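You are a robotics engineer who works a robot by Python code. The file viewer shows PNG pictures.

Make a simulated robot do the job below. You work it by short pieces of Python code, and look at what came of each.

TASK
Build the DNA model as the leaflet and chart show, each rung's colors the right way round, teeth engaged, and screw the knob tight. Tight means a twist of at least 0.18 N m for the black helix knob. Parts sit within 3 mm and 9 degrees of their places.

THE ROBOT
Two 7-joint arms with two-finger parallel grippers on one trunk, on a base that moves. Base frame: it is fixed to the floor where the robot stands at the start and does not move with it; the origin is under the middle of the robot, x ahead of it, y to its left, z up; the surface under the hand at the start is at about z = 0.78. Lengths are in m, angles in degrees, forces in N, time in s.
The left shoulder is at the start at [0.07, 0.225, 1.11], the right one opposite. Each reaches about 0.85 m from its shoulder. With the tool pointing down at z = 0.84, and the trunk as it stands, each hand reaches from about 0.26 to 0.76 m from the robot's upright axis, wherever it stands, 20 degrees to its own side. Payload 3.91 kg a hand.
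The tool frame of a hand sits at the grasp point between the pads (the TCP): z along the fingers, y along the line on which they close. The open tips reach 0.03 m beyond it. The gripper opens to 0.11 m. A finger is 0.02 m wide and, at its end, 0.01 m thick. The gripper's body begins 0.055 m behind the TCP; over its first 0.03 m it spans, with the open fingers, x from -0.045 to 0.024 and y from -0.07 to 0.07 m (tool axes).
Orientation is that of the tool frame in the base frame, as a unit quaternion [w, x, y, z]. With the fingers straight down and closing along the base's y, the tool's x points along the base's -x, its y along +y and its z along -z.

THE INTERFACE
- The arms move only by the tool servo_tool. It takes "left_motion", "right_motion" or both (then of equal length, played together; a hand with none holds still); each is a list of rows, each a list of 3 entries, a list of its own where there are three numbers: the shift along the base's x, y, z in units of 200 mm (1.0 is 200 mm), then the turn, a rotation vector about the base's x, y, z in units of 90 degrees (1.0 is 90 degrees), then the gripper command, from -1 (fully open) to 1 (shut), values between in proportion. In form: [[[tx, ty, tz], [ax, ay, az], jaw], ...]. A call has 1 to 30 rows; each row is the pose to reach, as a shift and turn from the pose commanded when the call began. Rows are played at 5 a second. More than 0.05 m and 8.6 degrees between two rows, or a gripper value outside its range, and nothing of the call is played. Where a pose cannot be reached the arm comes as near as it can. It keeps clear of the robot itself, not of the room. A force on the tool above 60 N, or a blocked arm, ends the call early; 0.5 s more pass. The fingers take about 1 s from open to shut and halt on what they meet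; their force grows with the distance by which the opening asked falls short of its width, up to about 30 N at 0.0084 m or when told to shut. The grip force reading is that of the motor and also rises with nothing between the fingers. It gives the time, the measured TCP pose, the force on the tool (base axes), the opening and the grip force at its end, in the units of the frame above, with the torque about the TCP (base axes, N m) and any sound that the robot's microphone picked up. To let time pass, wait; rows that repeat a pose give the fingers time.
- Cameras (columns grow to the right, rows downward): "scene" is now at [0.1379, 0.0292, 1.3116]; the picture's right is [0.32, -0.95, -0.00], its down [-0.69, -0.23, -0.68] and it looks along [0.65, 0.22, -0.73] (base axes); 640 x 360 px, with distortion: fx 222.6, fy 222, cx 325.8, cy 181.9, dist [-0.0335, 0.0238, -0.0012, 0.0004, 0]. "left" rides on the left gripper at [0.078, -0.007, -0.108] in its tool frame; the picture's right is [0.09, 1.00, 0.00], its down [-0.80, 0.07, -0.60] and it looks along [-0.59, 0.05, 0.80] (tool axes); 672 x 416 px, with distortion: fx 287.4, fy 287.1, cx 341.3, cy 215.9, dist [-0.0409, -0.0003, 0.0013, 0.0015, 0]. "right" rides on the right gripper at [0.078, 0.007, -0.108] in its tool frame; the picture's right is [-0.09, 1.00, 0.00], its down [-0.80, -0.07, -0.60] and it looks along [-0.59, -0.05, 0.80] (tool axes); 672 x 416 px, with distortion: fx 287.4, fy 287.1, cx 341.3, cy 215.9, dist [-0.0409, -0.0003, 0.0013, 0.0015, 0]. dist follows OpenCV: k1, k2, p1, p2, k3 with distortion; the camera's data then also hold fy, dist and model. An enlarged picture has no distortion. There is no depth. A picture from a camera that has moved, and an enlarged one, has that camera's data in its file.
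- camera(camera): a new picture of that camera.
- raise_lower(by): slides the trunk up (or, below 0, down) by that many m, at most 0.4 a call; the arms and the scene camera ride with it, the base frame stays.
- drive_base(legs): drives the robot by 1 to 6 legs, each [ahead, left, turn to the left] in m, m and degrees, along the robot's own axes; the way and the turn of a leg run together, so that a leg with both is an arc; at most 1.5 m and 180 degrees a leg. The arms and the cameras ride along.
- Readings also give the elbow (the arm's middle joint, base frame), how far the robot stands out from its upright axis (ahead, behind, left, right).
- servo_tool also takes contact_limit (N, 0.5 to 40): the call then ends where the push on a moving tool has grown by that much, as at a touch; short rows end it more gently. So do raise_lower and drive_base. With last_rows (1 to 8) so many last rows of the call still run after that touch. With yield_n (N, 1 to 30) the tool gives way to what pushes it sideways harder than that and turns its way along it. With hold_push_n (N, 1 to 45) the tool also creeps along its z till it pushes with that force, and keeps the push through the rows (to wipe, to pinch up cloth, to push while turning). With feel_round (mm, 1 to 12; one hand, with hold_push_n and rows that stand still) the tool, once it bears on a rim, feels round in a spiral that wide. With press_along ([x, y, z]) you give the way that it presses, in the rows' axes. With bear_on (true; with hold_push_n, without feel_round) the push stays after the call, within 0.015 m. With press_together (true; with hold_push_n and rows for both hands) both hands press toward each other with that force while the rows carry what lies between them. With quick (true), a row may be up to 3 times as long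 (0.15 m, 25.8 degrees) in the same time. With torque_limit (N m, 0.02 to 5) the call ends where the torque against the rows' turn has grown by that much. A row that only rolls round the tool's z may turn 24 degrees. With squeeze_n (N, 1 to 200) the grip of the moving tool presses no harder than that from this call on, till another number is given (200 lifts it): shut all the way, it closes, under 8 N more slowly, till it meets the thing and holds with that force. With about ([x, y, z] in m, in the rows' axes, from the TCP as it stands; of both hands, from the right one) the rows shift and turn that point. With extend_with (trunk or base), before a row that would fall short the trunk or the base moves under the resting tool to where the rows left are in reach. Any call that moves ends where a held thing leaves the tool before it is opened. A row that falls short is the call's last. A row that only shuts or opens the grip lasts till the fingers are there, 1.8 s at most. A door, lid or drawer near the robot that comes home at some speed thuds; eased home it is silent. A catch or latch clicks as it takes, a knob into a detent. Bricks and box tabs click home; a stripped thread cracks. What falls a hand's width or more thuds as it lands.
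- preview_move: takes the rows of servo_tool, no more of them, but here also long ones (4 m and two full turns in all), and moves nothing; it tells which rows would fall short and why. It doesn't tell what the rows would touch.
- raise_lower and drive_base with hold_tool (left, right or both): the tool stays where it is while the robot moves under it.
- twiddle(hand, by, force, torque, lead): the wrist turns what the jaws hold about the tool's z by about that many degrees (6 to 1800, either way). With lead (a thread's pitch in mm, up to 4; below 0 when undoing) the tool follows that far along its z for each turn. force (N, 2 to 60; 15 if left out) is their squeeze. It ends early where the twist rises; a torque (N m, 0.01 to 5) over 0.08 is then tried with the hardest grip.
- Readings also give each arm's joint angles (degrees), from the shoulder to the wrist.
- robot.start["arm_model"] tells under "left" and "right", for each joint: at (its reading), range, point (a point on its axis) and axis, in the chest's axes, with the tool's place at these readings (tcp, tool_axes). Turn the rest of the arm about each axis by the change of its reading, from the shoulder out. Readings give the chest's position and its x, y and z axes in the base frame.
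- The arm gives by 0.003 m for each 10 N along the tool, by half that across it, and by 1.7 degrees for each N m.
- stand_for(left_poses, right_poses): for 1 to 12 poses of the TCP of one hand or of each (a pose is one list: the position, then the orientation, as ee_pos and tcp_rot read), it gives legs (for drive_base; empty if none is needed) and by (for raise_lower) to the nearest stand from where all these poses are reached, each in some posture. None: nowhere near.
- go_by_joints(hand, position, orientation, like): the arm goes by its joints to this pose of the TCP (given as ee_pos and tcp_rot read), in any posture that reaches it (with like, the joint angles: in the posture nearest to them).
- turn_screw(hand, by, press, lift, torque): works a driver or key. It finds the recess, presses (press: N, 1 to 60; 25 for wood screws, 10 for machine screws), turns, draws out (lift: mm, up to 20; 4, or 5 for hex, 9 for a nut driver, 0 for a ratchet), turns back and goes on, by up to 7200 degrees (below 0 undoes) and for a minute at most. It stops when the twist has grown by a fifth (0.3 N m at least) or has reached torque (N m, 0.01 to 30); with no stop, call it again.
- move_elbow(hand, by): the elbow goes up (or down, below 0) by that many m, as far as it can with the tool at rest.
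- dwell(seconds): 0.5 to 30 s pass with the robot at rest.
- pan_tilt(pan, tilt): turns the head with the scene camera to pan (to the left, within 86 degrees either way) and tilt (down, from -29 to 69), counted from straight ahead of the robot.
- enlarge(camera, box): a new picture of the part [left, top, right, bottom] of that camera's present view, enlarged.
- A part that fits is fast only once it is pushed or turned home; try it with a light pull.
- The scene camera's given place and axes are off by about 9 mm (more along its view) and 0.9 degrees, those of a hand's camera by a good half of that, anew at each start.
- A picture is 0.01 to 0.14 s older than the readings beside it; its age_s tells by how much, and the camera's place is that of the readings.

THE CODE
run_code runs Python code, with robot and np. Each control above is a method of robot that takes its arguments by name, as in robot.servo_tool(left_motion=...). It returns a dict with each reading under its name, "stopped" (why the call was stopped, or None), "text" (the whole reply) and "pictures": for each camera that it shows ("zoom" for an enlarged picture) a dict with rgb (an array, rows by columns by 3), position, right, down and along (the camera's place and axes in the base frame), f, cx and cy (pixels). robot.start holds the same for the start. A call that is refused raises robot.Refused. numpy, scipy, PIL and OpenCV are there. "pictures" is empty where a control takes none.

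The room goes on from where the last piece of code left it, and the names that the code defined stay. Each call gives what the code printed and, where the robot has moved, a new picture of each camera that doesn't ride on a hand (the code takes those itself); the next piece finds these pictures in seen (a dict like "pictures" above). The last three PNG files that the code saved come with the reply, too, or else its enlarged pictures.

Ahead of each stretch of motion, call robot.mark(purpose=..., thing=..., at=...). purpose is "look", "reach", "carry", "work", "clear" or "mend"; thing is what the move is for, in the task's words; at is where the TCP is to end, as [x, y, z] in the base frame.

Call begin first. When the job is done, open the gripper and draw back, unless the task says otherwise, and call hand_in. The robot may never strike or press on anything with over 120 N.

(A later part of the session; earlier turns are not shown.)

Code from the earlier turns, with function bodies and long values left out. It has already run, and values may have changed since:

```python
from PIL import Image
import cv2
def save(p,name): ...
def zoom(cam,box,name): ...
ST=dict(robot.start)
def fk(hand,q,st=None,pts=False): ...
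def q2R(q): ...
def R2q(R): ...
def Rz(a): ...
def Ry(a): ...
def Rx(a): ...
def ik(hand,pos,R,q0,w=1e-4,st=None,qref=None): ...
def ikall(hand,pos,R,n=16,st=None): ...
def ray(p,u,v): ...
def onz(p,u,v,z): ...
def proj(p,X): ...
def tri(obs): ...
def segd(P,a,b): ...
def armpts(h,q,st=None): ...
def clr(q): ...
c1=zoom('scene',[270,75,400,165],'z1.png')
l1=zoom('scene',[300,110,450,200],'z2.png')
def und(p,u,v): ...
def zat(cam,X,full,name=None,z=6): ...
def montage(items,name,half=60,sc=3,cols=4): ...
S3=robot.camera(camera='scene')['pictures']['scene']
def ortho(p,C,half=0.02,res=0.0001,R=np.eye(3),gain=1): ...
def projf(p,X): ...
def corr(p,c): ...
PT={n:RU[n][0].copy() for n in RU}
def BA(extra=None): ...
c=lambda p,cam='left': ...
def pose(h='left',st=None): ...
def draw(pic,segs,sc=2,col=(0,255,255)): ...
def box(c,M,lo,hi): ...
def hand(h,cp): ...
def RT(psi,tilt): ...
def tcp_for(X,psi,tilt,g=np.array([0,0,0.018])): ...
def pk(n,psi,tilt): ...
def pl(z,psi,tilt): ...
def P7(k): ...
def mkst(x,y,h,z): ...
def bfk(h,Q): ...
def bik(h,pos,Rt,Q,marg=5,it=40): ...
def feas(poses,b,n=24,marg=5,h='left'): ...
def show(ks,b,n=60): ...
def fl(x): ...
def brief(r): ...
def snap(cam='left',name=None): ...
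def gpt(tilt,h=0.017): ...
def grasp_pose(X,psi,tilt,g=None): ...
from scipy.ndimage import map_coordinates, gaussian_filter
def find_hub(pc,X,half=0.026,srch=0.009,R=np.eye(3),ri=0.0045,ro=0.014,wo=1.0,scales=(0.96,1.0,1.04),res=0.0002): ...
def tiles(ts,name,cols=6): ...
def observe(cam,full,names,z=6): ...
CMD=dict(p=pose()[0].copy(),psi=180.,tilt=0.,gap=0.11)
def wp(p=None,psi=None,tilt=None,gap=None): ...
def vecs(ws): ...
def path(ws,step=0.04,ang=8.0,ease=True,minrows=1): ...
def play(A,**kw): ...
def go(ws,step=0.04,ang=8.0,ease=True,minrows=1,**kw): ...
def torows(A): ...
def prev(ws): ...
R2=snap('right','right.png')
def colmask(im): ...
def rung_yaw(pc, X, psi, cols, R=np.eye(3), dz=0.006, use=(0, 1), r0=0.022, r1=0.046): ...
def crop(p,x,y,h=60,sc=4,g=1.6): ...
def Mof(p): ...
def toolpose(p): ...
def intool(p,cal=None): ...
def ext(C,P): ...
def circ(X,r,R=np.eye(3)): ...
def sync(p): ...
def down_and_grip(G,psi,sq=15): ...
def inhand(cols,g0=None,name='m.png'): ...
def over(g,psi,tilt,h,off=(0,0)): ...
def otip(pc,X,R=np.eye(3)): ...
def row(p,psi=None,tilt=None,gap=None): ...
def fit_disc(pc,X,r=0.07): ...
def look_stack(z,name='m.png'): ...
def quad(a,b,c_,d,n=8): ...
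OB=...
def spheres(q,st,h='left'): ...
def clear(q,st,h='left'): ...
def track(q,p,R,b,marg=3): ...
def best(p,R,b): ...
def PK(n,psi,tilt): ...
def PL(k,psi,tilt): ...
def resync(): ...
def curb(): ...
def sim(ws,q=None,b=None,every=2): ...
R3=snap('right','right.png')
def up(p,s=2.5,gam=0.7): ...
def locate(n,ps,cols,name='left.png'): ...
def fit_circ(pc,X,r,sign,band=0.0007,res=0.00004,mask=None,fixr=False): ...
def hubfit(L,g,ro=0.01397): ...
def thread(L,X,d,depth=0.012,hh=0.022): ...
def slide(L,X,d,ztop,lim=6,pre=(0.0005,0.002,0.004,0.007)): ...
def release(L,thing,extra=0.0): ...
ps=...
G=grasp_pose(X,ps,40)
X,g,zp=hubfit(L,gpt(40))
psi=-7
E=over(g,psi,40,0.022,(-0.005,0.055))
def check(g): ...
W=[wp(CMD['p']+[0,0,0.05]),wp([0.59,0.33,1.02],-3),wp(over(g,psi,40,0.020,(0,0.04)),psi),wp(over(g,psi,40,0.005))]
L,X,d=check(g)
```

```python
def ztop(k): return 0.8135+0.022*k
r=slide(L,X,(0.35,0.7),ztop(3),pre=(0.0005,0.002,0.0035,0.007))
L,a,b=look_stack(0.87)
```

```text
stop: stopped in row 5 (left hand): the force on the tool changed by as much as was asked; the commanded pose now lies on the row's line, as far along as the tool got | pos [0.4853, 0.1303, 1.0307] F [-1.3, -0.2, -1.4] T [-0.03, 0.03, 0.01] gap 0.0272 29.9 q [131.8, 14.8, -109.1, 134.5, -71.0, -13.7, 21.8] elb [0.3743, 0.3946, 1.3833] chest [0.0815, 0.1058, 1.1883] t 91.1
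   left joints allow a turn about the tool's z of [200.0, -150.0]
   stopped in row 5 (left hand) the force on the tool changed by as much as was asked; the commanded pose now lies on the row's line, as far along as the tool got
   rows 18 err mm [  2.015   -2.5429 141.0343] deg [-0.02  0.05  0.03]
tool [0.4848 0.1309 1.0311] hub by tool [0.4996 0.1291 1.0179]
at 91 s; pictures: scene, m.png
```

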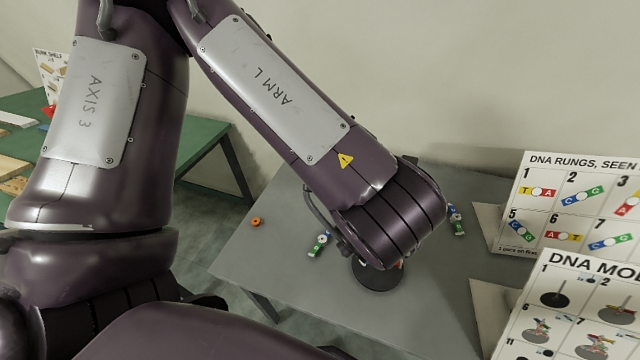

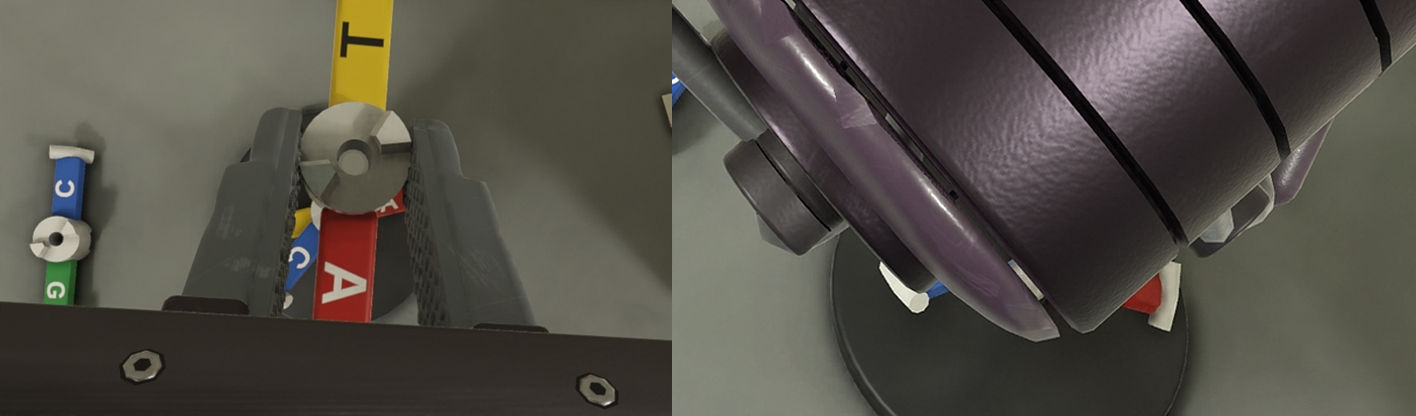

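```python
L,X,d=check(g)
```

```text
hub [0.4996 0.1291 1.018 ] ri 4.52 73 ro 13.98 63 io [-0.01  0.02  0.  ] g [ 0.003  -0.0001  0.0197]
hub minus tip mm [1.2382 0.023  6.9834] | rod offset in hole [-0.6  0. ] score 105.4
at 91 s; pictures: m.png
```

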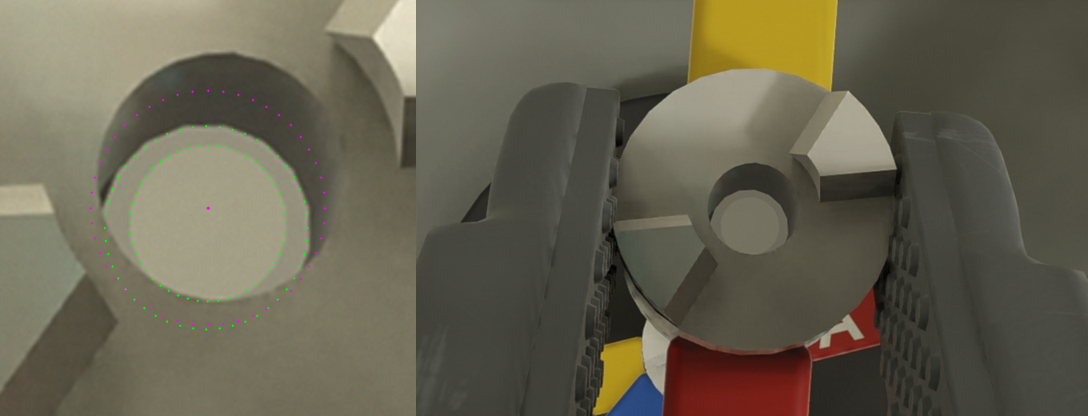

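```python
r=slide(L,X,(-0.7,0.0),ztop(3),pre=(-0.0005,0,0.0015,0.005))
L,a,b=look_stack(0.87)
```

```text
stop: stopped in row 18 (left hand): the force on the tool changed by as much as was asked; the commanded pose now lies on the row's line, as far along as the tool got | pos [0.4833, 0.1312, 0.8918] F [0.0, 0.4, 1.8] T [0.01, -0.03, 0.0] gap 0.0272 30.2 q [113.7, 2.2, -126.1, 126.9, -64.5, -37.1, 25.6] elb [0.4257, 0.3308, 1.2967] chest [0.0817, 0.1056, 1.1882] t 98.9
   left joints allow a turn about the tool's z of [120.0, -150.0]
   stopped in row 18 (left hand) the force on the tool changed by as much as was asked; the commanded pose now lies on the row's line, as far along as the tool got
   rows 18 err mm [-0.767   0.3141  2.1345] deg [-0.04 -0.17  0.04]
tool [0.4852 0.1319 0.8913] hub by tool [0.5001 0.1302 0.8781]
at 99 s; pictures: scene, m.png
```

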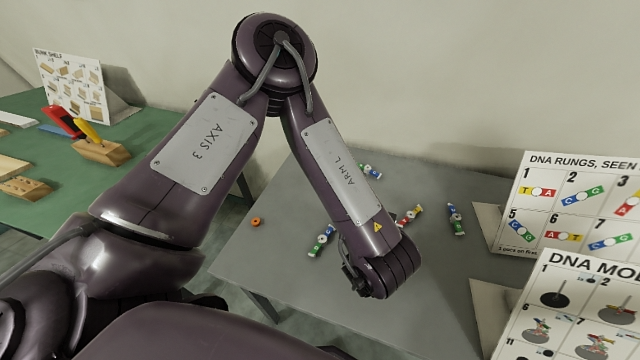

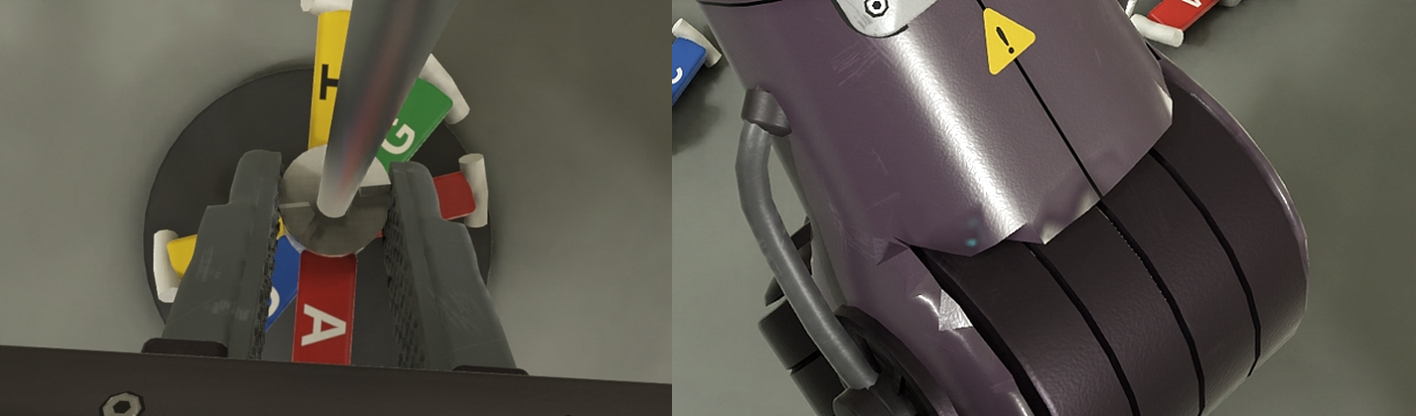

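```python
def best2(p,R,b,marg=7):
    Q,ok=feas([(p,R)],b,n=40,marg=marg); q=Q[0][ok[0]]; q=q[(np.abs(q[:,6])<165)&(q[:,5]>-60)]
    if not len(q): return None
    st=mkst(*b); cl=[clear(x,st) for x in q[:10]]; return (min(x['rod'] for x in cl),min(min(x['leaf'],x['chart']) for x in cl),int(q[:,6].min()),int(q[:,6].max()))
C_={'ATd':PK('ATd',-24,28),'ATc':PK('ATc',-105,28),'4hi':PL(0,29,29),'4lo':PL(4,29,29),'GCd':PK('GCd',20,28),'5hi':PL(0,65,28),'5lo':PL(5,65,28),'6hi':PL(0,-79,28),'GCb7':PK('GCb',76,28),'GCb5':PK('GCb',-104,24),'7hi':PL(0,-43,26),'GCa':PK('GCa',-6,28),'8hi':PL(0,-7,26)}
for b in [(0.14,0.04,0,1.19),(0.16,0.06,0,1.19),(0.18,0.08,0,1.19),(0.2,0.11,0,1.19),(0.21,0.06,0,1.19),(0.1,0.06,0,1.19)]:
    print(b,{k:best2(*v,b) for k,v in C_.items()})
```

```text
(0.14, 0.04, 0, 1.19) {'ATd': (0.059, 0.197, -94, -45), 'ATc': (0.235, 0.441, -164, -155), '4hi': (0.114, 0.177, 52, 56), '4lo': (0.025, 0.16, 62, 63), 'GCd': None, '5hi': (0.115, 0.16, 76, 77), '5lo': (0.026, 0.136, 85, 88), '6hi': (0.114, 0.281, -87, -82), 'GCb7': None, 'GCb5': None, '7hi': None, 'GCa': (0.15, 0.372, -84, -45), '8hi': None}
(0.16, 0.06, 0, 1.19) {'ATd': (0.058, 0.197, -76, -34), 'ATc': (0.255, 0.454, -164, -159), '4hi': (0.114, 0.177, 57, 58), '4lo': (0.025, 0.16, 68, 68), 'GCd': None, '5hi': (0.115, 0.16, 80, 80), '5lo': (0.026, 0.136, 89, 96), '6hi': None, 'GCb7': (0.085, 0.262, 132, 134), 'GCb5': None, '7hi': None, 'GCa': None, '8hi': None}
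(0.18, 0.08, 0, 1.19) {'ATd': (0.058, 0.197, -77, -24), 'ATc': (0.267, 0.454, -164, -149), '4hi': (0.114, 0.177, 62, 63), '4lo': (0.025, 0.16, 73, 74), 'GCd': None, '5hi': (0.115, 0.16, 84, 86), '5lo': (0.026, 0.136, 93, 96), '6hi': None, 'GCb7': None, 'GCb5': None, '7hi': None, 'GCa': None, '8hi': None}
(0.2, 0.11, 0, 1.19) {'ATd': (0.061, 0.197, -69, -23), 'ATc': (0.203, 0.399, -164, -69), '4hi': (0.114, 0.177, 66, 70), '4lo': (0.024, 0.16, 77, 77), 'GCd': None, '5hi': (0.115, 0.16, 88, 95), '5lo': (0.025, 0.137, 96, 96), '6hi': None, 'GCb7': None, 'GCb5': (0.192, 0.4, -155, -147), '7hi': None, 'GCa': None, '8hi': None}
(0.21, 0.06, 0, 1.19) {'ATd': (0.062, 0.197, -80, -25), 'ATc': (0.182, 0.376, -164, -73), '4hi': None, '4lo': (0.025, 0.159, 80, 80), 'GCd': (0.024, 0.012, -16, -16), '5hi': (0.115, 0.16, 90, 90), '5lo': (0.026, 0.136, 100, 105), '6hi': None, 'GCb7': (0.136, 0.213, 23, 32), 'GCb5': (0.167, 0.386, -163, -152), '7hi': None, 'GCa': None, '8hi': None}
(0.1, 0.06, 0, 1.19) {'ATd': (0.057, 0.197, -90, -53), 'ATc': (0.19, 0.419, -163, -162), '4hi': (0.114, 0.177, 46, 47), '4lo': (0.025, 0.16, 53, 64), 'GCd': None, '5hi': (0.115, 0.16, 70, 72), '5lo': (0.026, 0.136, 78, 78), '6hi': (0.114, 0.281, -90, -76), 'GCb7': None, 'GCb5': None, '7hi': (0.114, 0.247, -43, -36), 'GCa': (0.15, 0.372, -94, -37), '8hi': (0.115, 0.213, 5, 7)}
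at 99 s; pictures: none, as the robot has not moved
```

```python
C_={'GCd':PK('GCd',20,26),'GCbG':PK('GCb',76,26),'GCbC':PK('GCb',-104,26),'5hi':PL(0,65,26),'5bhi':PL(0,-115,26),'5blo':PL(5,-115,26),'ATcA':PK('ATc',75,25),'6bhi':PL(0,101,25),'6blo':PL(6,101,25),'7bhi':PL(0,137,24),'7blo':PL(7,137,24)}
for b in [(0.2,0.0,0,1.19),(0.22,0.03,0,1.19),(0.22,0.0,0,1.25)]:
    print(b,{k:best2(*v,b,5) for k,v in C_.items()})
r=release(L,'rung 3 (T-A)')
G=grasp_pose(PT['ATd'],-24,29)
W=[wp([0.455,0.14,1.02],-8,37),wp([0.50,0.14,1.075],-12,34),wp([0.62,0.115,1.06],-20,30),wp(G+[0,0,0.17],-24,29),wp(G+[0,0,0.10])]
robot.mark(purpose='reach',thing='rung 4 (T-A)',at=fl(G))
prev(W+[wp(G)]); sim(W+[wp(G)],every=1);
```

```text
(0.2, 0.0, 0, 1.19) {'GCd': (0.069, 0.012, -1, 19), 'GCbG': (0.111, 0.219, 7, 28), 'GCbC': None, '5hi': (0.115, 0.163, 85, 87), '5bhi': (0.114, 0.253, -125, -112), '5blo': (0.022, 0.242, -136, -122), 'ATcA': (0.172, 0.303, 34, 36), '6bhi': (0.115, 0.181, 107, 108), '6blo': (0.032, 0.143, 114, 120), '7bhi': (0.115, 0.165, 132, 141), '7blo': (0.047, 0.142, 138, 138)}
(0.22, 0.03, 0, 1.19) {'GCd': (0.063, 0.012, -1, 14), 'GCbG': (0.145, 0.222, 21, 35), 'GCbC': (0.162, 0.373, -164, -151), '5hi': (0.115, 0.163, 90, 91), '5bhi': (0.115, 0.252, -116, -116), '5blo': (0.022, 0.241, -128, -123), 'ATcA': (0.168, 0.298, 42, 50), '6bhi': (0.115, 0.181, 114, 114), '6blo': (0.032, 0.143, 120, 121), '7bhi': (0.115, 0.165, 139, 140), '7blo': (0.047, 0.142, 144, 148)}
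(0.22, 0.0, 0, 1.25) {'GCd': None, 'GCbG': (0.132, 0.247, -4, 11), 'GCbC': None, '5hi': None, '5bhi': None, '5blo': (0.022, 0.242, -143, -127), 'ATcA': (0.174, 0.299, 29, 45), '6bhi': (0.115, 0.181, 117, 125), '6blo': (0.032, 0.143, 120, 126), '7bhi': (0.115, 0.165, 141, 144), '7blo': (0.047, 0.142, 142, 148)}
stop: None | pos [0.4487, 0.135, 0.9252] F [0.3, 0.6, -0.8] T [0.0, 0.02, -0.01] gap 0.0599 0.2 q [119.6, 0.1, -120.5, 135.1, -71.2, -31.8, 37.0] elb [0.416, 0.3199, 1.3286] chest [0.0822, 0.1056, 1.1887] t 100.6
   left joints allow a turn about the tool's z of [150.0, -140.0]
   rows 3 err mm [-1.7424 -1.2149 -0.1471] deg [-0.04 -0.17  0.04]
15 every row is in reach
[ 0.45  0.14  0.96 -7.16 39.  ] [ 125.    7. -116.  138.  -71.  -25.   32.] 0.0 [0.4  0.35 1.35] {'rod': 0.082, 'rodH': 0.069, 'leaf': 0.222, 'chart': 0.416}
[ 0.45  0.14  1.   -7.65 37.72] [ 130.   13. -111.  139.  -71.  -16.   27.] 0.0 [0.38 0.38 1.37] {'rod': 0.095, 'rodH': 0.079, 'leaf': 0.228, 'chart': 0.429}
[ 0.46  0.14  1.04 -8.69 36.22] [ 133.   19. -107.  138.  -71.   -8.   20.] 0.0 [0.36 0.41 1.38] {'rod': 0.113, 'rodH': 0.097, 'leaf': 0.231, 'chart': 0.437}
[  0.48   0.14   1.07 -10.77  34.76] [ 135.   25. -106.  134.  -69.   -2.    9.] 0.0 [0.35 0.44 1.38] {'rod': 0.124, 'rodH': 0.108, 'leaf': 0.232, 'chart': 0.431}
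[  0.52   0.14   1.07 -13.61  33.05] [ 133.   27. -108.  126.  -66.   -1.   -3.] 0.0 [0.36 0.45 1.37] {'rod': 0.117, 'rodH': 0.095, 'leaf': 0.224, 'chart': 0.405}
[  0.56   0.13   1.07 -16.15  31.67] [ 130.   26. -110.  118.  -63.    0.  -13.] 0.0 [0.37 0.44 1.37] {'rod': 0.111, 'rodH': 0.084, 'leaf': 0.212, 'chart': 0.373}
[  0.6    0.12   1.07 -18.5   30.56] [ 128.   23. -112.  109.  -60.    2.  -21.] 0.0 [0.38 0.43 1.36] {'rod': 0.112, 'rodH': 0.085, 'leaf': 0.204, 'chart': 0.339}
[  0.63   0.11   1.06 -20.67  29.81] [ 125.   20. -114.  101.  -57.    4.  -27.] 0.0 [0.39 0.41 1.35] {'rod': 0.119, 'rodH': 0.095, 'leaf': 0.196, 'chart': 0.305}
[  0.66   0.1    1.03 -22.41  29.36] [ 121.   16. -116.   93.  -54.    4.  -32.] 0.0 [0.41 0.39 1.33] {'rod': 0.121, 'rodH': 0.105, 'leaf': 0.188, 'chart': 0.271}
[  0.68   0.09   1.01 -23.69  29.07] [ 116.   12. -118.   86.  -51.    4.  -36.] 0.0 [0.42 0.38 1.31] {'rod': 0.122, 'rodH': 0.112, 'leaf': 0.184, 'chart': 0.241}
[  0.69   0.09   0.97 -24.    29.  ] [ 112.   11. -120.   84.  -48.    2.  -37.] 0.0 [0.43 0.37 1.29] {'rod': 0.109, 'rodH': 0.104, 'leaf': 0.184, 'chart': 0.225}
[  0.69   0.09   0.93 -24.    29.  ] [ 108.   10. -122.   83.  -45.   -1.  -38.] 0.0 [0.44 0.36 1.27] {'rod': 0.09, 'rodH': 0.102, 'leaf': 0.186, 'chart': 0.216}
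[  0.69   0.09   0.89 -24.    29.  ] [ 104.    9. -124.   81.  -42.   -4.  -38.] 0.0 [0.44 0.36 1.25] {'rod': 0.072, 'rodH': 0.102, 'leaf': 0.193, 'chart': 0.208}
[  0.69   0.09   0.85 -24.    29.  ] [ 100.    8. -126.   78.  -38.   -6.  -40.] 0.0 [0.45 0.35 1.23] {'rod': 0.057, 'rodH': 0.102, 'leaf': 0.206, 'chart': 0.202}
[  0.69   0.09   0.82 -24.    29.  ] [  95.    6. -128.   75.  -35.   -7.  -41.] 0.0 [0.45 0.34 1.21] {'rod': 0.045, 'rodH': 0.102, 'leaf': 0.216, 'chart': 0.198}
at 101 s; pictures: scene
```

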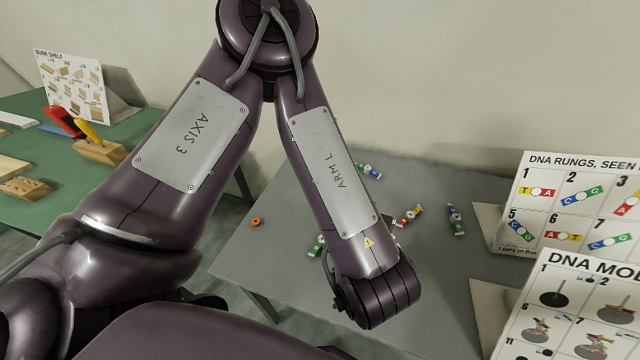

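```python
W[-1]=wp(G+[0,0,0.06])
r=go(W); print(clear(ST['left_joint angles'],ST)); L,X,ps=locate('ATd',-24,'TA')
S=snap('scene'); b=c(zat('scene',PT['boss']+[0,0,0.12],c(S,'scene'),'z1.png',z=3),'scene')
print(rung_yaw(b,PT['boss']+[0,0,0.066],-7,'TA')[:2])
```

```text
stop: None | pos [0.6865, 0.0877, 0.8752] F [-0.1, 0.3, -1.1] T [-0.06, 0.0, 0.0] gap 0.0599 0.0 q [102.5, 8.4, -124.1, 81.0, -41.3, -5.7, -38.6] elb [0.4415, 0.3625, 1.243] chest [0.0818, 0.107, 1.1884] t 104.1
   left joints allow a turn about the tool's z of [150.0, -340.0]
   rows 15 err mm [-2.4052 -0.0448  0.1616] deg [ 0.1  -0.03  0.06]
{'rod': 0.061, 'rodH': 0.097, 'leaf': 0.193, 'chart': 0.207}
ATd [0.6994 0.0828 0.801 ] [ 0.451  -0.5293  0.    ] scale 1.004 q 1.86 z by scale 0.8024 ([-24.48, -25.1], [np.float64(7.9), np.float64(-7.6)])
([-13.06, -6.32], [np.float64(3.2), np.float64(-9.7)])
at 104 s; pictures: scene, left.png, z1.png
```

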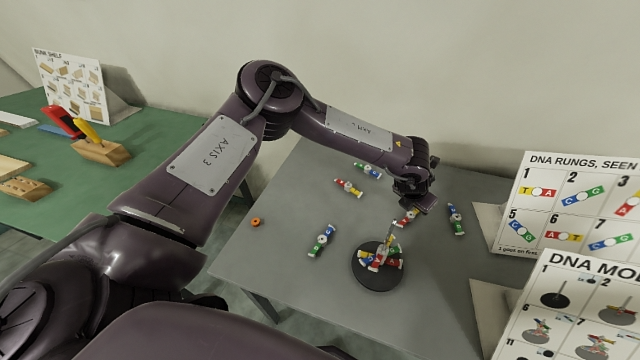

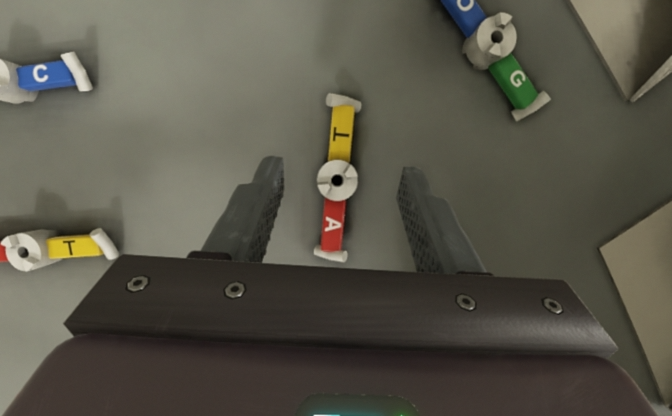

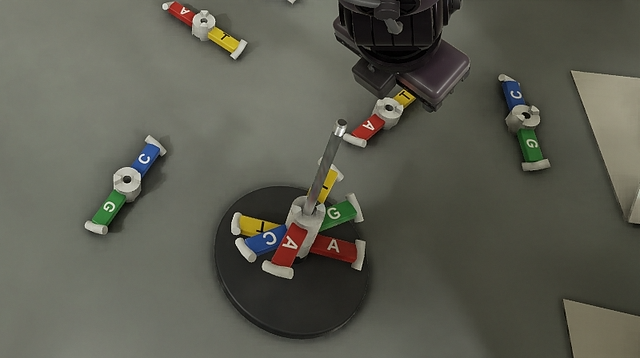

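```python
sync(L); X[2]=0.8011; G=grasp_pose(X,ps,29)
robot.mark(purpose='reach',thing='rung 4 (T-A)',at=fl(G))
r=down_and_grip(G,ps,28)
L,g,y=inhand('TA',name='z1.png'); X,g,zp=hubfit(L,gpt(29)); sync(L)
psi=29
W=[wp(CMD['p']+[0.003,0,0.06]),wp([0.665,0.095,1.02],-5),wp(over(g,psi,29,0.028,(0.07,-0.05)),22),wp(over(g,psi,29,0.014,(0.012,-0.008)),psi),wp(over(g,psi,29,0.005))]
robot.mark(purpose='carry',thing='rung 4 (T-A)',at=fl(PL(4,psi,29)[0]))
if 0.025<r['left_finger_gap']<0.029 and np.linalg.norm(g-gpt(29))<0.004 and prev(W+[wp(PL(4,psi,29)[0])]):
    r=go(W); L,X,d=check(g)
```

```text
stop: None | pos [0.6903, 0.0867, 0.8134] F [0.3, 0.8, 0.4] T [0.01, -0.02, 0.01] gap 0.0271 30.1 q [93.9, 7.3, -124.9, 74.7, -37.1, -8.5, -44.1] elb [0.4491, 0.3554, 1.1966] chest [0.0827, 0.1067, 1.1887] t 106.4
   left joints allow a turn about the tool's z of [140.0, -340.0]
   rows 6 err mm [ 0.8813 -0.6532 -1.7867] deg [ 0.04  0.29 -0.03]
hub [0.6982 0.0843 0.8   ] scale 1.0017 by scale [0.6982 0.0843 0.8002] in tool [ 0.0021 -0.0001  0.017 ] yaw ([np.float64(-24.79), np.float64(-24.68)], [np.float64(7.9), np.float64(-7.7)]) tool psi -24.81 tcp [0.6891 0.0885 0.8141]
hub [0.6982 0.0843 0.8004] ri 4.51 80 ro 14.01 89 io [-0.02 -0.01  0.  ] g [ 0.0022 -0.0001  0.0168]
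15 every row is in reach
stop: None | pos [0.4898, 0.1226, 1.0531] F [0.4, 0.6, -0.6] T [-0.01, 0.01, 0.0] gap 0.0271 30.6 q [142.5, 0.4, -113.2, 116.6, -70.9, 19.2, 46.9] elb [0.336, 0.3186, 1.4236] chest [0.0826, 0.1064, 1.1894] t 109.5
   left joints allow a turn about the tool's z of [230.0, -120.0]
   rows 13 err mm [ 0.1668 -1.5742  1.4319] deg [-0.08  0.05 -0.08]
hub [0.4996 0.1283 1.0382] ri 4.52 97 ro 13.97 81 io [ 0.01 -0.    0.  ] g [ 0.0021 -0.0001  0.0168]
hub minus tip mm [ 1.1763 -0.7911 27.2277] | rod offset in hole [-0.9   1.32] score 84.6
at 109 s; pictures: scene, z1.png, m.png
```

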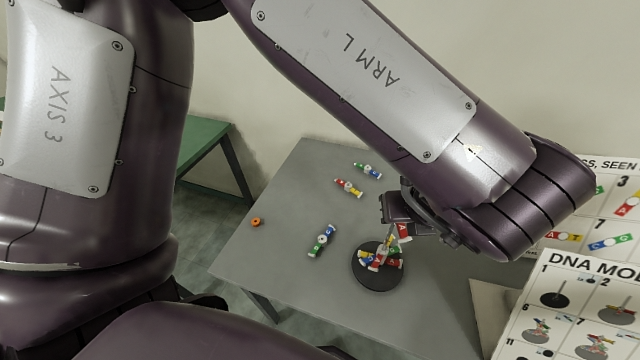

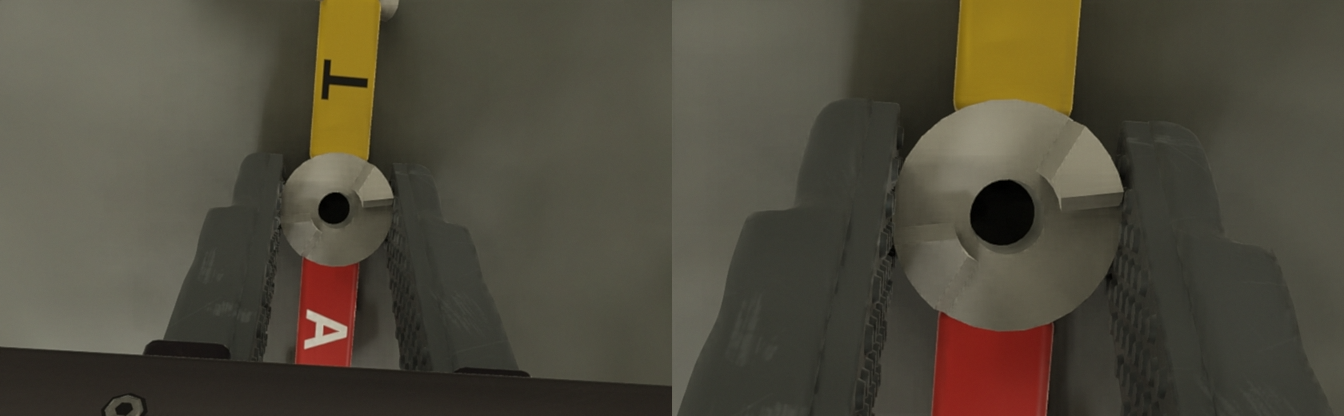

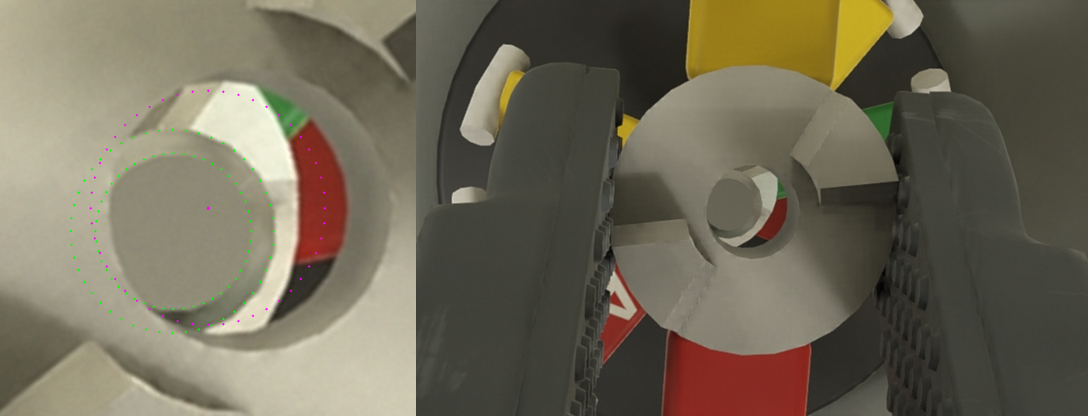

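```python
r=thread(L,X,d,depth=0.0125); L,X,d=check(g)
```

```text
stop: None | pos [0.4897, 0.1237, 1.0341] F [0.0, -0.1, 0.0] T [-0.01, 0.0, -0.01] gap 0.0271 30.3 q [140.4, -0.4, -114.3, 117.3, -70.2, 16.7, 48.5] elb [0.3487, 0.3151, 1.4155] chest [0.0826, 0.1062, 1.1894] t 111.1
   left joints allow a turn about the tool's z of [220.0, -120.0]
   rows 6 err mm [-0.2399 -1.0881 -0.112 ] deg [-0.05  0.05 -0.19]
hub [0.4974 0.1294 1.0216] ri 4.52 91 ro 13.97 81 io [ 0.02 -0.01  0.  ] g [ 0.0021 -0.0001  0.0168]
hub minus tip mm [-0.995   0.2709 10.6288] | rod offset in hole [-0.06  0.24] score 126.2
at 111 s; pictures: scene, m.png
```

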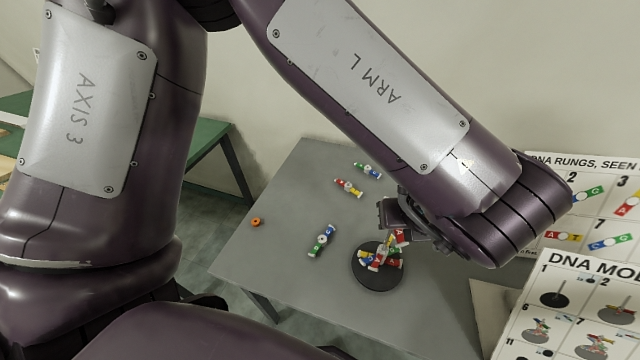

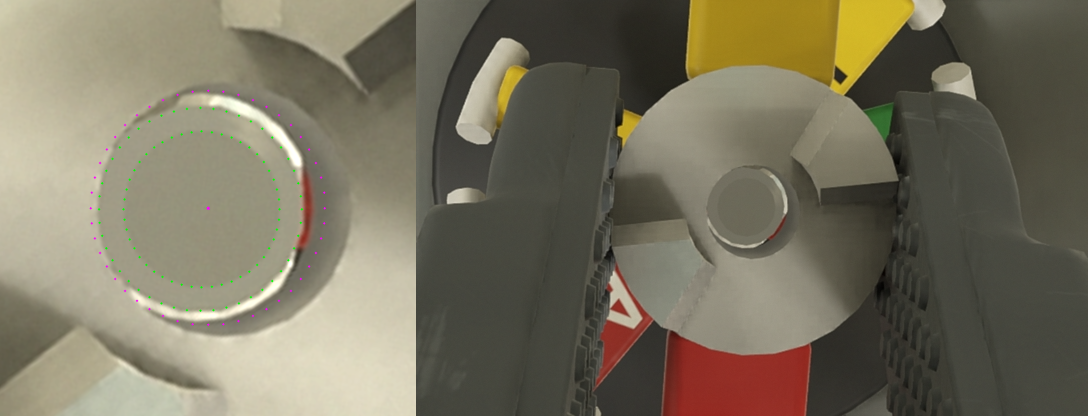

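```python
def ztop(k): return 0.8128+0.022*k
r=slide(L,X,(-0.3,0.25),ztop(4),pre=(0.001,0.0025,0.004,0.0055,0.008))
L,a,b=look_stack(0.89)
```

```text
stop: stopped in row 18 (left hand): the force on the tool changed by as much as was asked; the commanded pose now lies on the row's line, as far along as the tool got | pos [0.4886, 0.1243, 0.914] F [0.6, -0.1, -1.0] T [-0.01, -0.02, 0.01] gap 0.0271 29.8 q [125.6, -9.9, -124.9, 114.4, -64.2, 1.3, 55.7] elb [0.3945, 0.2659, 1.3489] chest [0.0827, 0.1062, 1.1891] t 118.0
   left joints allow a turn about the tool's z of [50.0, -120.0]
   stopped in row 18 (left hand) the force on the tool changed by as much as was asked; the commanded pose now lies on the row's line, as far along as the tool got
   rows 18 err mm [ 0.2246 -0.4879  2.4754] deg [-0.16  0.03 -0.21]
tool [0.489  0.1242 0.9144] hub by tool [0.4978 0.129  0.9007]
at 118 s; pictures: scene, m.png
```

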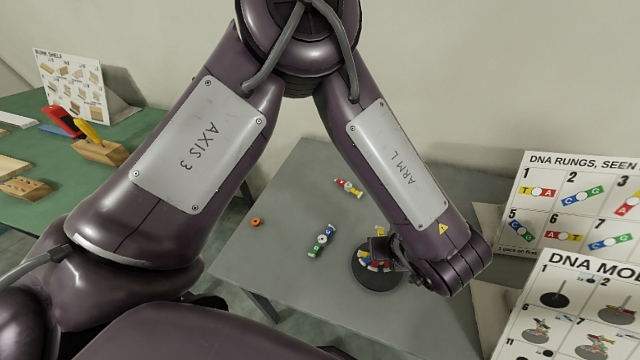

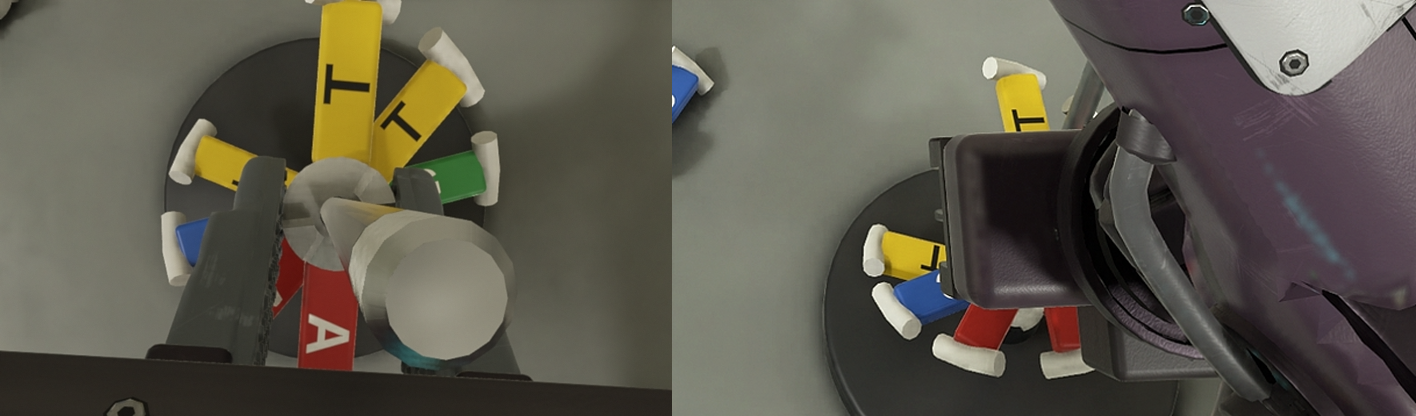

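```python
def release_up(L,thing,ztcp=1.06):
    sync(L); P=CMD['p'].copy(); E=np.r_[P[:2],max(ztcp,P[2]+0.04)]
    robot.mark(purpose='clear',thing=thing,at=fl(E))
    CMD['gap']=0.06
    return play(np.vstack([[row(P)],path([wp(E)])]))
r=release_up(L,'rung 4 (T-A)')
L=snap('left'); zat('left',PT['tip'],c(L),'z1.png',z=2.2)
G=grasp_pose(PT['GCd'],20,27)
robot.mark(purpose='reach',thing='rung 5 (C-G)',at=fl(G))
r=go([wp([0.52,0.12,1.072]),wp([0.615,0.115,1.075],20,27)])
r=robot.drive_base(legs=[[0.122,-0.108,0]]); ST.update(r); brief(r); resync(); print(CMD, r['robot x, y, heading'])
L5,X,ps=locate('GCd',20,'CG'); S5=snap('scene')
ce=zoom('scene',[400,155,540,285],'z2.png')
prev([wp(G+[0,0.02,0.12]),wp(G)]); print(clear(ST['left_joint angles'],ST))
```

```text
stop: None | pos [0.4905, 0.1238, 1.0605] F [0.3, 0.2, 0.3] T [-0.03, -0.01, 0.01] gap 0.0599 0.1 q [145.7, 0.1, -114.6, 116.9, -68.2, 21.5, 46.9] elb [0.326, 0.3168, 1.4353] chest [0.0825, 0.1065, 1.1895] t 120.5
   left joints allow a turn about the tool's z of [230.0, -130.0]
   rows 7 err mm [ 1.5257 -0.3867  0.5   ] deg [-0.05  0.17 -0.29]
stop: None | pos [0.6142, 0.1154, 1.0736] F [0.3, 0.7, -0.6] T [0.02, 0.01, -0.02] gap 0.0599 0.1 q [140.2, -2.1, -126.9, 94.3, -60.5, 22.6, 20.3] elb [0.3482, 0.3028, 1.4152] chest [0.0828, 0.1062, 1.1896] t 122.1
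   left joints allow a turn about the tool's z of [120.0, -160.0]
   rows 5 err mm [-0.8  0.4 -1.4] deg [0.25 0.16 0.08]
stop: None | pos [0.7384, 0.0063, 1.0737] F [0.0, 0.4, 0.2] T [0.01, 0.0, 0.02] gap 0.0599 0.1 q [140.3, -1.9, -126.8, 94.6, -60.4, 22.3, 20.5] elb [0.4744, 0.1998, 1.4106] chest [0.206, -0.0042, 1.1882] t 124.2
{'p': array([0.7387, 0.0059, 1.0741]), 'psi': np.float64(19.99134946822602), 'tilt': np.float64(27.0), 'gap': np.float64(0.06)} [0.2031, -0.0003, -0.3]
GCd [ 0.7538 -0.0521  0.8011] [-0.8864  0.5104  0.    ] scale 1.009 q 1.67 z by scale 0.8062 ([19.75, 19.58], [np.float64(8.1), np.float64(-7.0)])
7 every row is in reach
{'rod': 0.228, 'rodH': 0.203, 'leaf': 0.176, 'chart': 0.144}
at 124 s; pictures: scene, z1.png, left.png, z2.png
```

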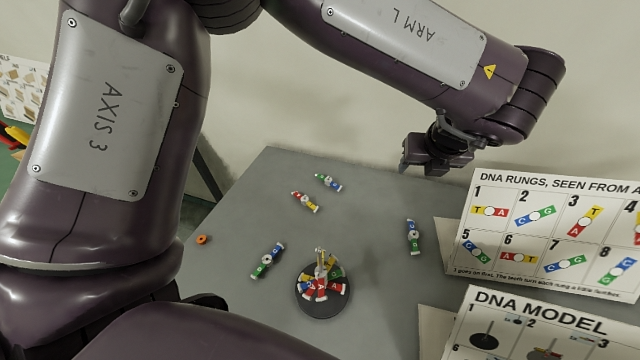

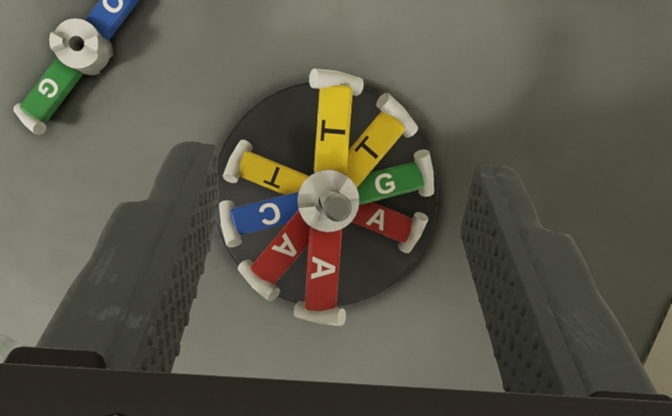

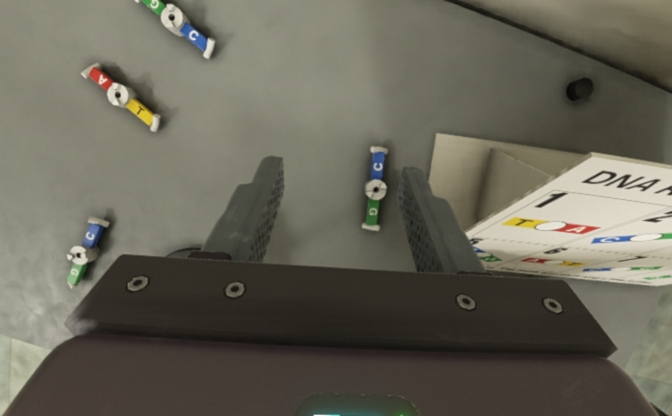

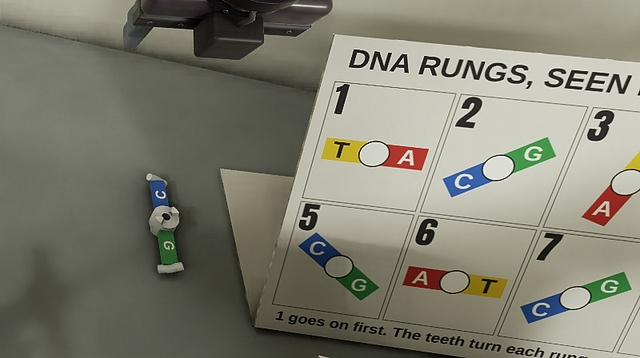

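```python
kz=zoom('left',[524,54,636,124],'z1.png')
Lc=c(L5)
print('knob',onz(Lc,576,94,0.779),onz(Lc,585,86,0.80))
print('wall',onz(Lc,447,0,0.779),onz(Lc,671,92,0.779))
print('chart top-left',tri([(Lc,591,152),(c(ce,'scene'),333,34)]),'bottom-left',onz(c(ce,'scene'),254,328,0.78),'foot back-left',onz(Lc,437,133,0.781),onz(c(ce,'scene'),221,168,0.781))
print('chart top pt',onz(Lc,671,166,1.0),'foot',onz(Lc,580,154,0.781))
print('leaf top-left',tri([(c(S5,'scene'),469,285),(c(S3,'scene'),497,171),(c(l1,'scene'),30,179)]))
print('chart top right',tri([(c(c1,'scene'),467,16),(R3,279,142),(R2,316,85)]),'leaf top right',tri([(c(l1,'scene'),534,8),(R3,72,308),(R2,137,197)]))
snap('right','right.png');
```

```text
knob [ 1.0056 -0.2659  0.779 ] [ 1.0086 -0.2585  0.8   ]
wall [ 1.0307 -0.033   0.779 ] [ 1.083  -0.4093  0.779 ]
chart top-left (array([ 0.8241, -0.1116,  1.044 ]), [0.00047731108980966747, 0.0004773110898097139]) bottom-left [ 0.6808 -0.1603  0.78  ] foot back-left [ 0.8637 -0.1006  0.781 ] [ 0.8656 -0.1019  0.781 ]
chart top pt [ 0.8644 -0.2144  1.    ] foot [ 0.9321 -0.3155  0.781 ]
leaf top-left (array([ 0.5337, -0.1174,  1.0394]), [0.0010863295996234202, 0.00413527796194967, 0.004162756321152348])
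chart top right (array([ 0.9469, -0.5118,  1.0471]), [0.0029443111252031133, 0.0012473733566503976, 0.0017381615729306237]) leaf top right (array([ 0.6188, -0.524 ,  1.0464]), [0.0014499579346017259, 0.000885719085758755, 0.0006081746059995944])
at 124 s; pictures: z1.png, right.png
```

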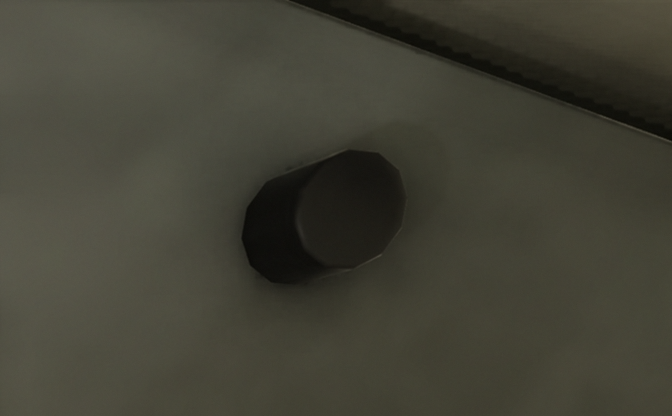

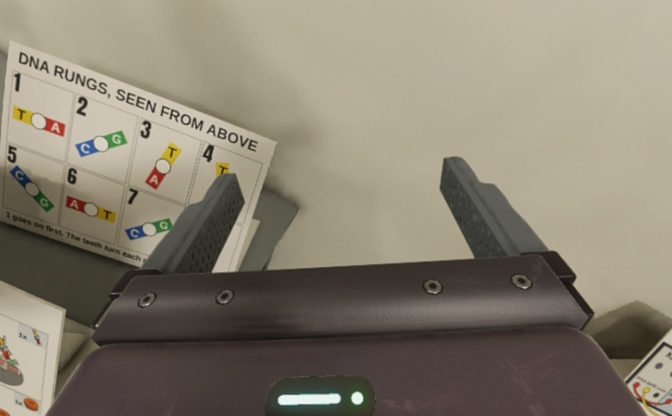

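```python
OB['chart']=quad([0.681,-0.160,0.78],[0.804,-0.56,0.78],[0.947,-0.512,1.046],[0.824,-0.1116,1.044],n=20)
OB['leaf']=quad([0.3865,-0.149,0.78],[0.472,-0.556,0.78],[0.619,-0.524,1.046],[0.534,-0.117,1.044],n=16)
def spheres(q,st,h='left'):
    p,R,P=fk(h,q,st,True); S_=[]
    for a,b,ra,rb in [(P[1],P[3],0.07,0.065),(P[3],P[4],0.06,0.045),(P[4],P[5],0.045,0.042),(P[5],p-0.11*R[:,2],0.042,0.04)]:
        for s in np.linspace(0,1,8): S_.append(np.r_[a*(1-s)+b*s,ra*(1-s)+rb*s])
    H=[np.r_[p+R@[x,y,z],0.0] for x in (-0.027,0,0.025) for y in np.linspace(-0.068,0.068,15) for z in (-0.055,-0.07,-0.085,-0.1,-0.115)]+[np.r_[p+R@[-0.045,y,z],0.0] for y in (-.025,0,.025) for z in (-0.06,-0.11)]
    return np.array(S_),np.array(H)
sync(L5); X[2]=0.8008; G=grasp_pose(X,19.7,27)
W=[wp(G+[-0.003,0.035,0.16]),wp(G+[0,0.012,0.05],19.7)]
sim(W+[wp(G)],every=1);
```

```text
[ 0.74 -0.    1.04 19.99 27.  ] [ 136.   -4. -128.   94.  -59.   19.   23.] 0.0 [0.49 0.18 1.39] {'rod': 0.224, 'rodH': 0.202, 'leaf': 0.159, 'chart': 0.094}
[ 0.74 -0.01  1.   19.99 27.  ] [ 131.   -7. -130.   92.  -57.   16.   25.] 0.0 [0.5  0.17 1.37] {'rod': 0.218, 'rodH': 0.196, 'leaf': 0.143, 'chart': 0.072}
[ 0.74 -0.02  0.96 19.98 27.  ] [ 127.  -10. -132.   90.  -56.   12.   26.] 0.0 [0.52 0.15 1.35] {'rod': 0.211, 'rodH': 0.191, 'leaf': 0.124, 'chart': 0.055}
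[ 0.74 -0.03  0.93 19.87 27.  ] [ 122.  -13. -134.   87.  -54.   10.   28.] 0.0 [0.53 0.14 1.33] {'rod': 0.199, 'rodH': 0.193, 'leaf': 0.101, 'chart': 0.039}
[ 0.74 -0.04  0.89 19.74 27.  ] [ 116.  -16. -136.   84.  -53.    7.   28.] 0.0 [0.53 0.12 1.3 ] {'rod': 0.185, 'rodH': 0.199, 'leaf': 0.079, 'chart': 0.027}
[ 0.74 -0.05  0.85 19.7  27.  ] [ 111.  -19. -139.   79.  -51.    5.   29.] 0.0 [0.54 0.11 1.28] {'rod': 0.167, 'rodH': 0.204, 'leaf': 0.059, 'chart': 0.019}
[ 0.74 -0.06  0.82 19.7  27.  ] [ 103.  -20. -139.   73.  -53.    2.   26.] 0.0 [0.55 0.1  1.24] {'rod': 0.145, 'rodH': 0.211, 'leaf': 0.052, 'chart': 0.011}
at 124 s; pictures: none, as the robot has not moved
```

```python
robot.mark(purpose='reach',thing='rung 5 (C-G)',at=fl(G))
r=go(W,step=0.03); print(clear(ST['left_joint angles'],ST)); L,X,ps=locate('GCd',20,'CG')
ce2=zoom('scene',[375,195,495,285],'z1.png')
Image.fromarray(draw(c(ce2,'scene'),hand('left',L)[12:]+[[np.array([0.681,-0.160,0.78]),np.array([0.824,-0.1116,1.044])]])).save('z1.png')
```

```text
stop: None | pos [0.7421, -0.0427, 0.8648] F [0.5, 0.0, 0.5] T [-0.02, 0.02, 0.02] gap 0.0599 0.0 q [101.7, -8.8, -121.7, 77.4, -67.5, -7.7, 17.4] elb [0.5629, 0.1618, 1.2376] chest [0.2063, -0.0027, 1.1888] t 126.4
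   left joints allow a turn about the tool's z of [90.0, -170.0]
   rows 9 err mm [-2.0991  0.8669 -0.2701] deg [ 0.1  -0.12  0.23]
{'rod': 0.149, 'rodH': 0.2, 'leaf': 0.077, 'chart': 0.024}
GCd [ 0.7546 -0.0525  0.8011] [-0.1208  0.1458  0.    ] scale 1.007 q 1.82 z by scale 0.8031 ([19.35, 19.23], [np.float64(7.4), np.float64(-6.8)])
at 126 s; pictures: scene, left.png, z1.png
```

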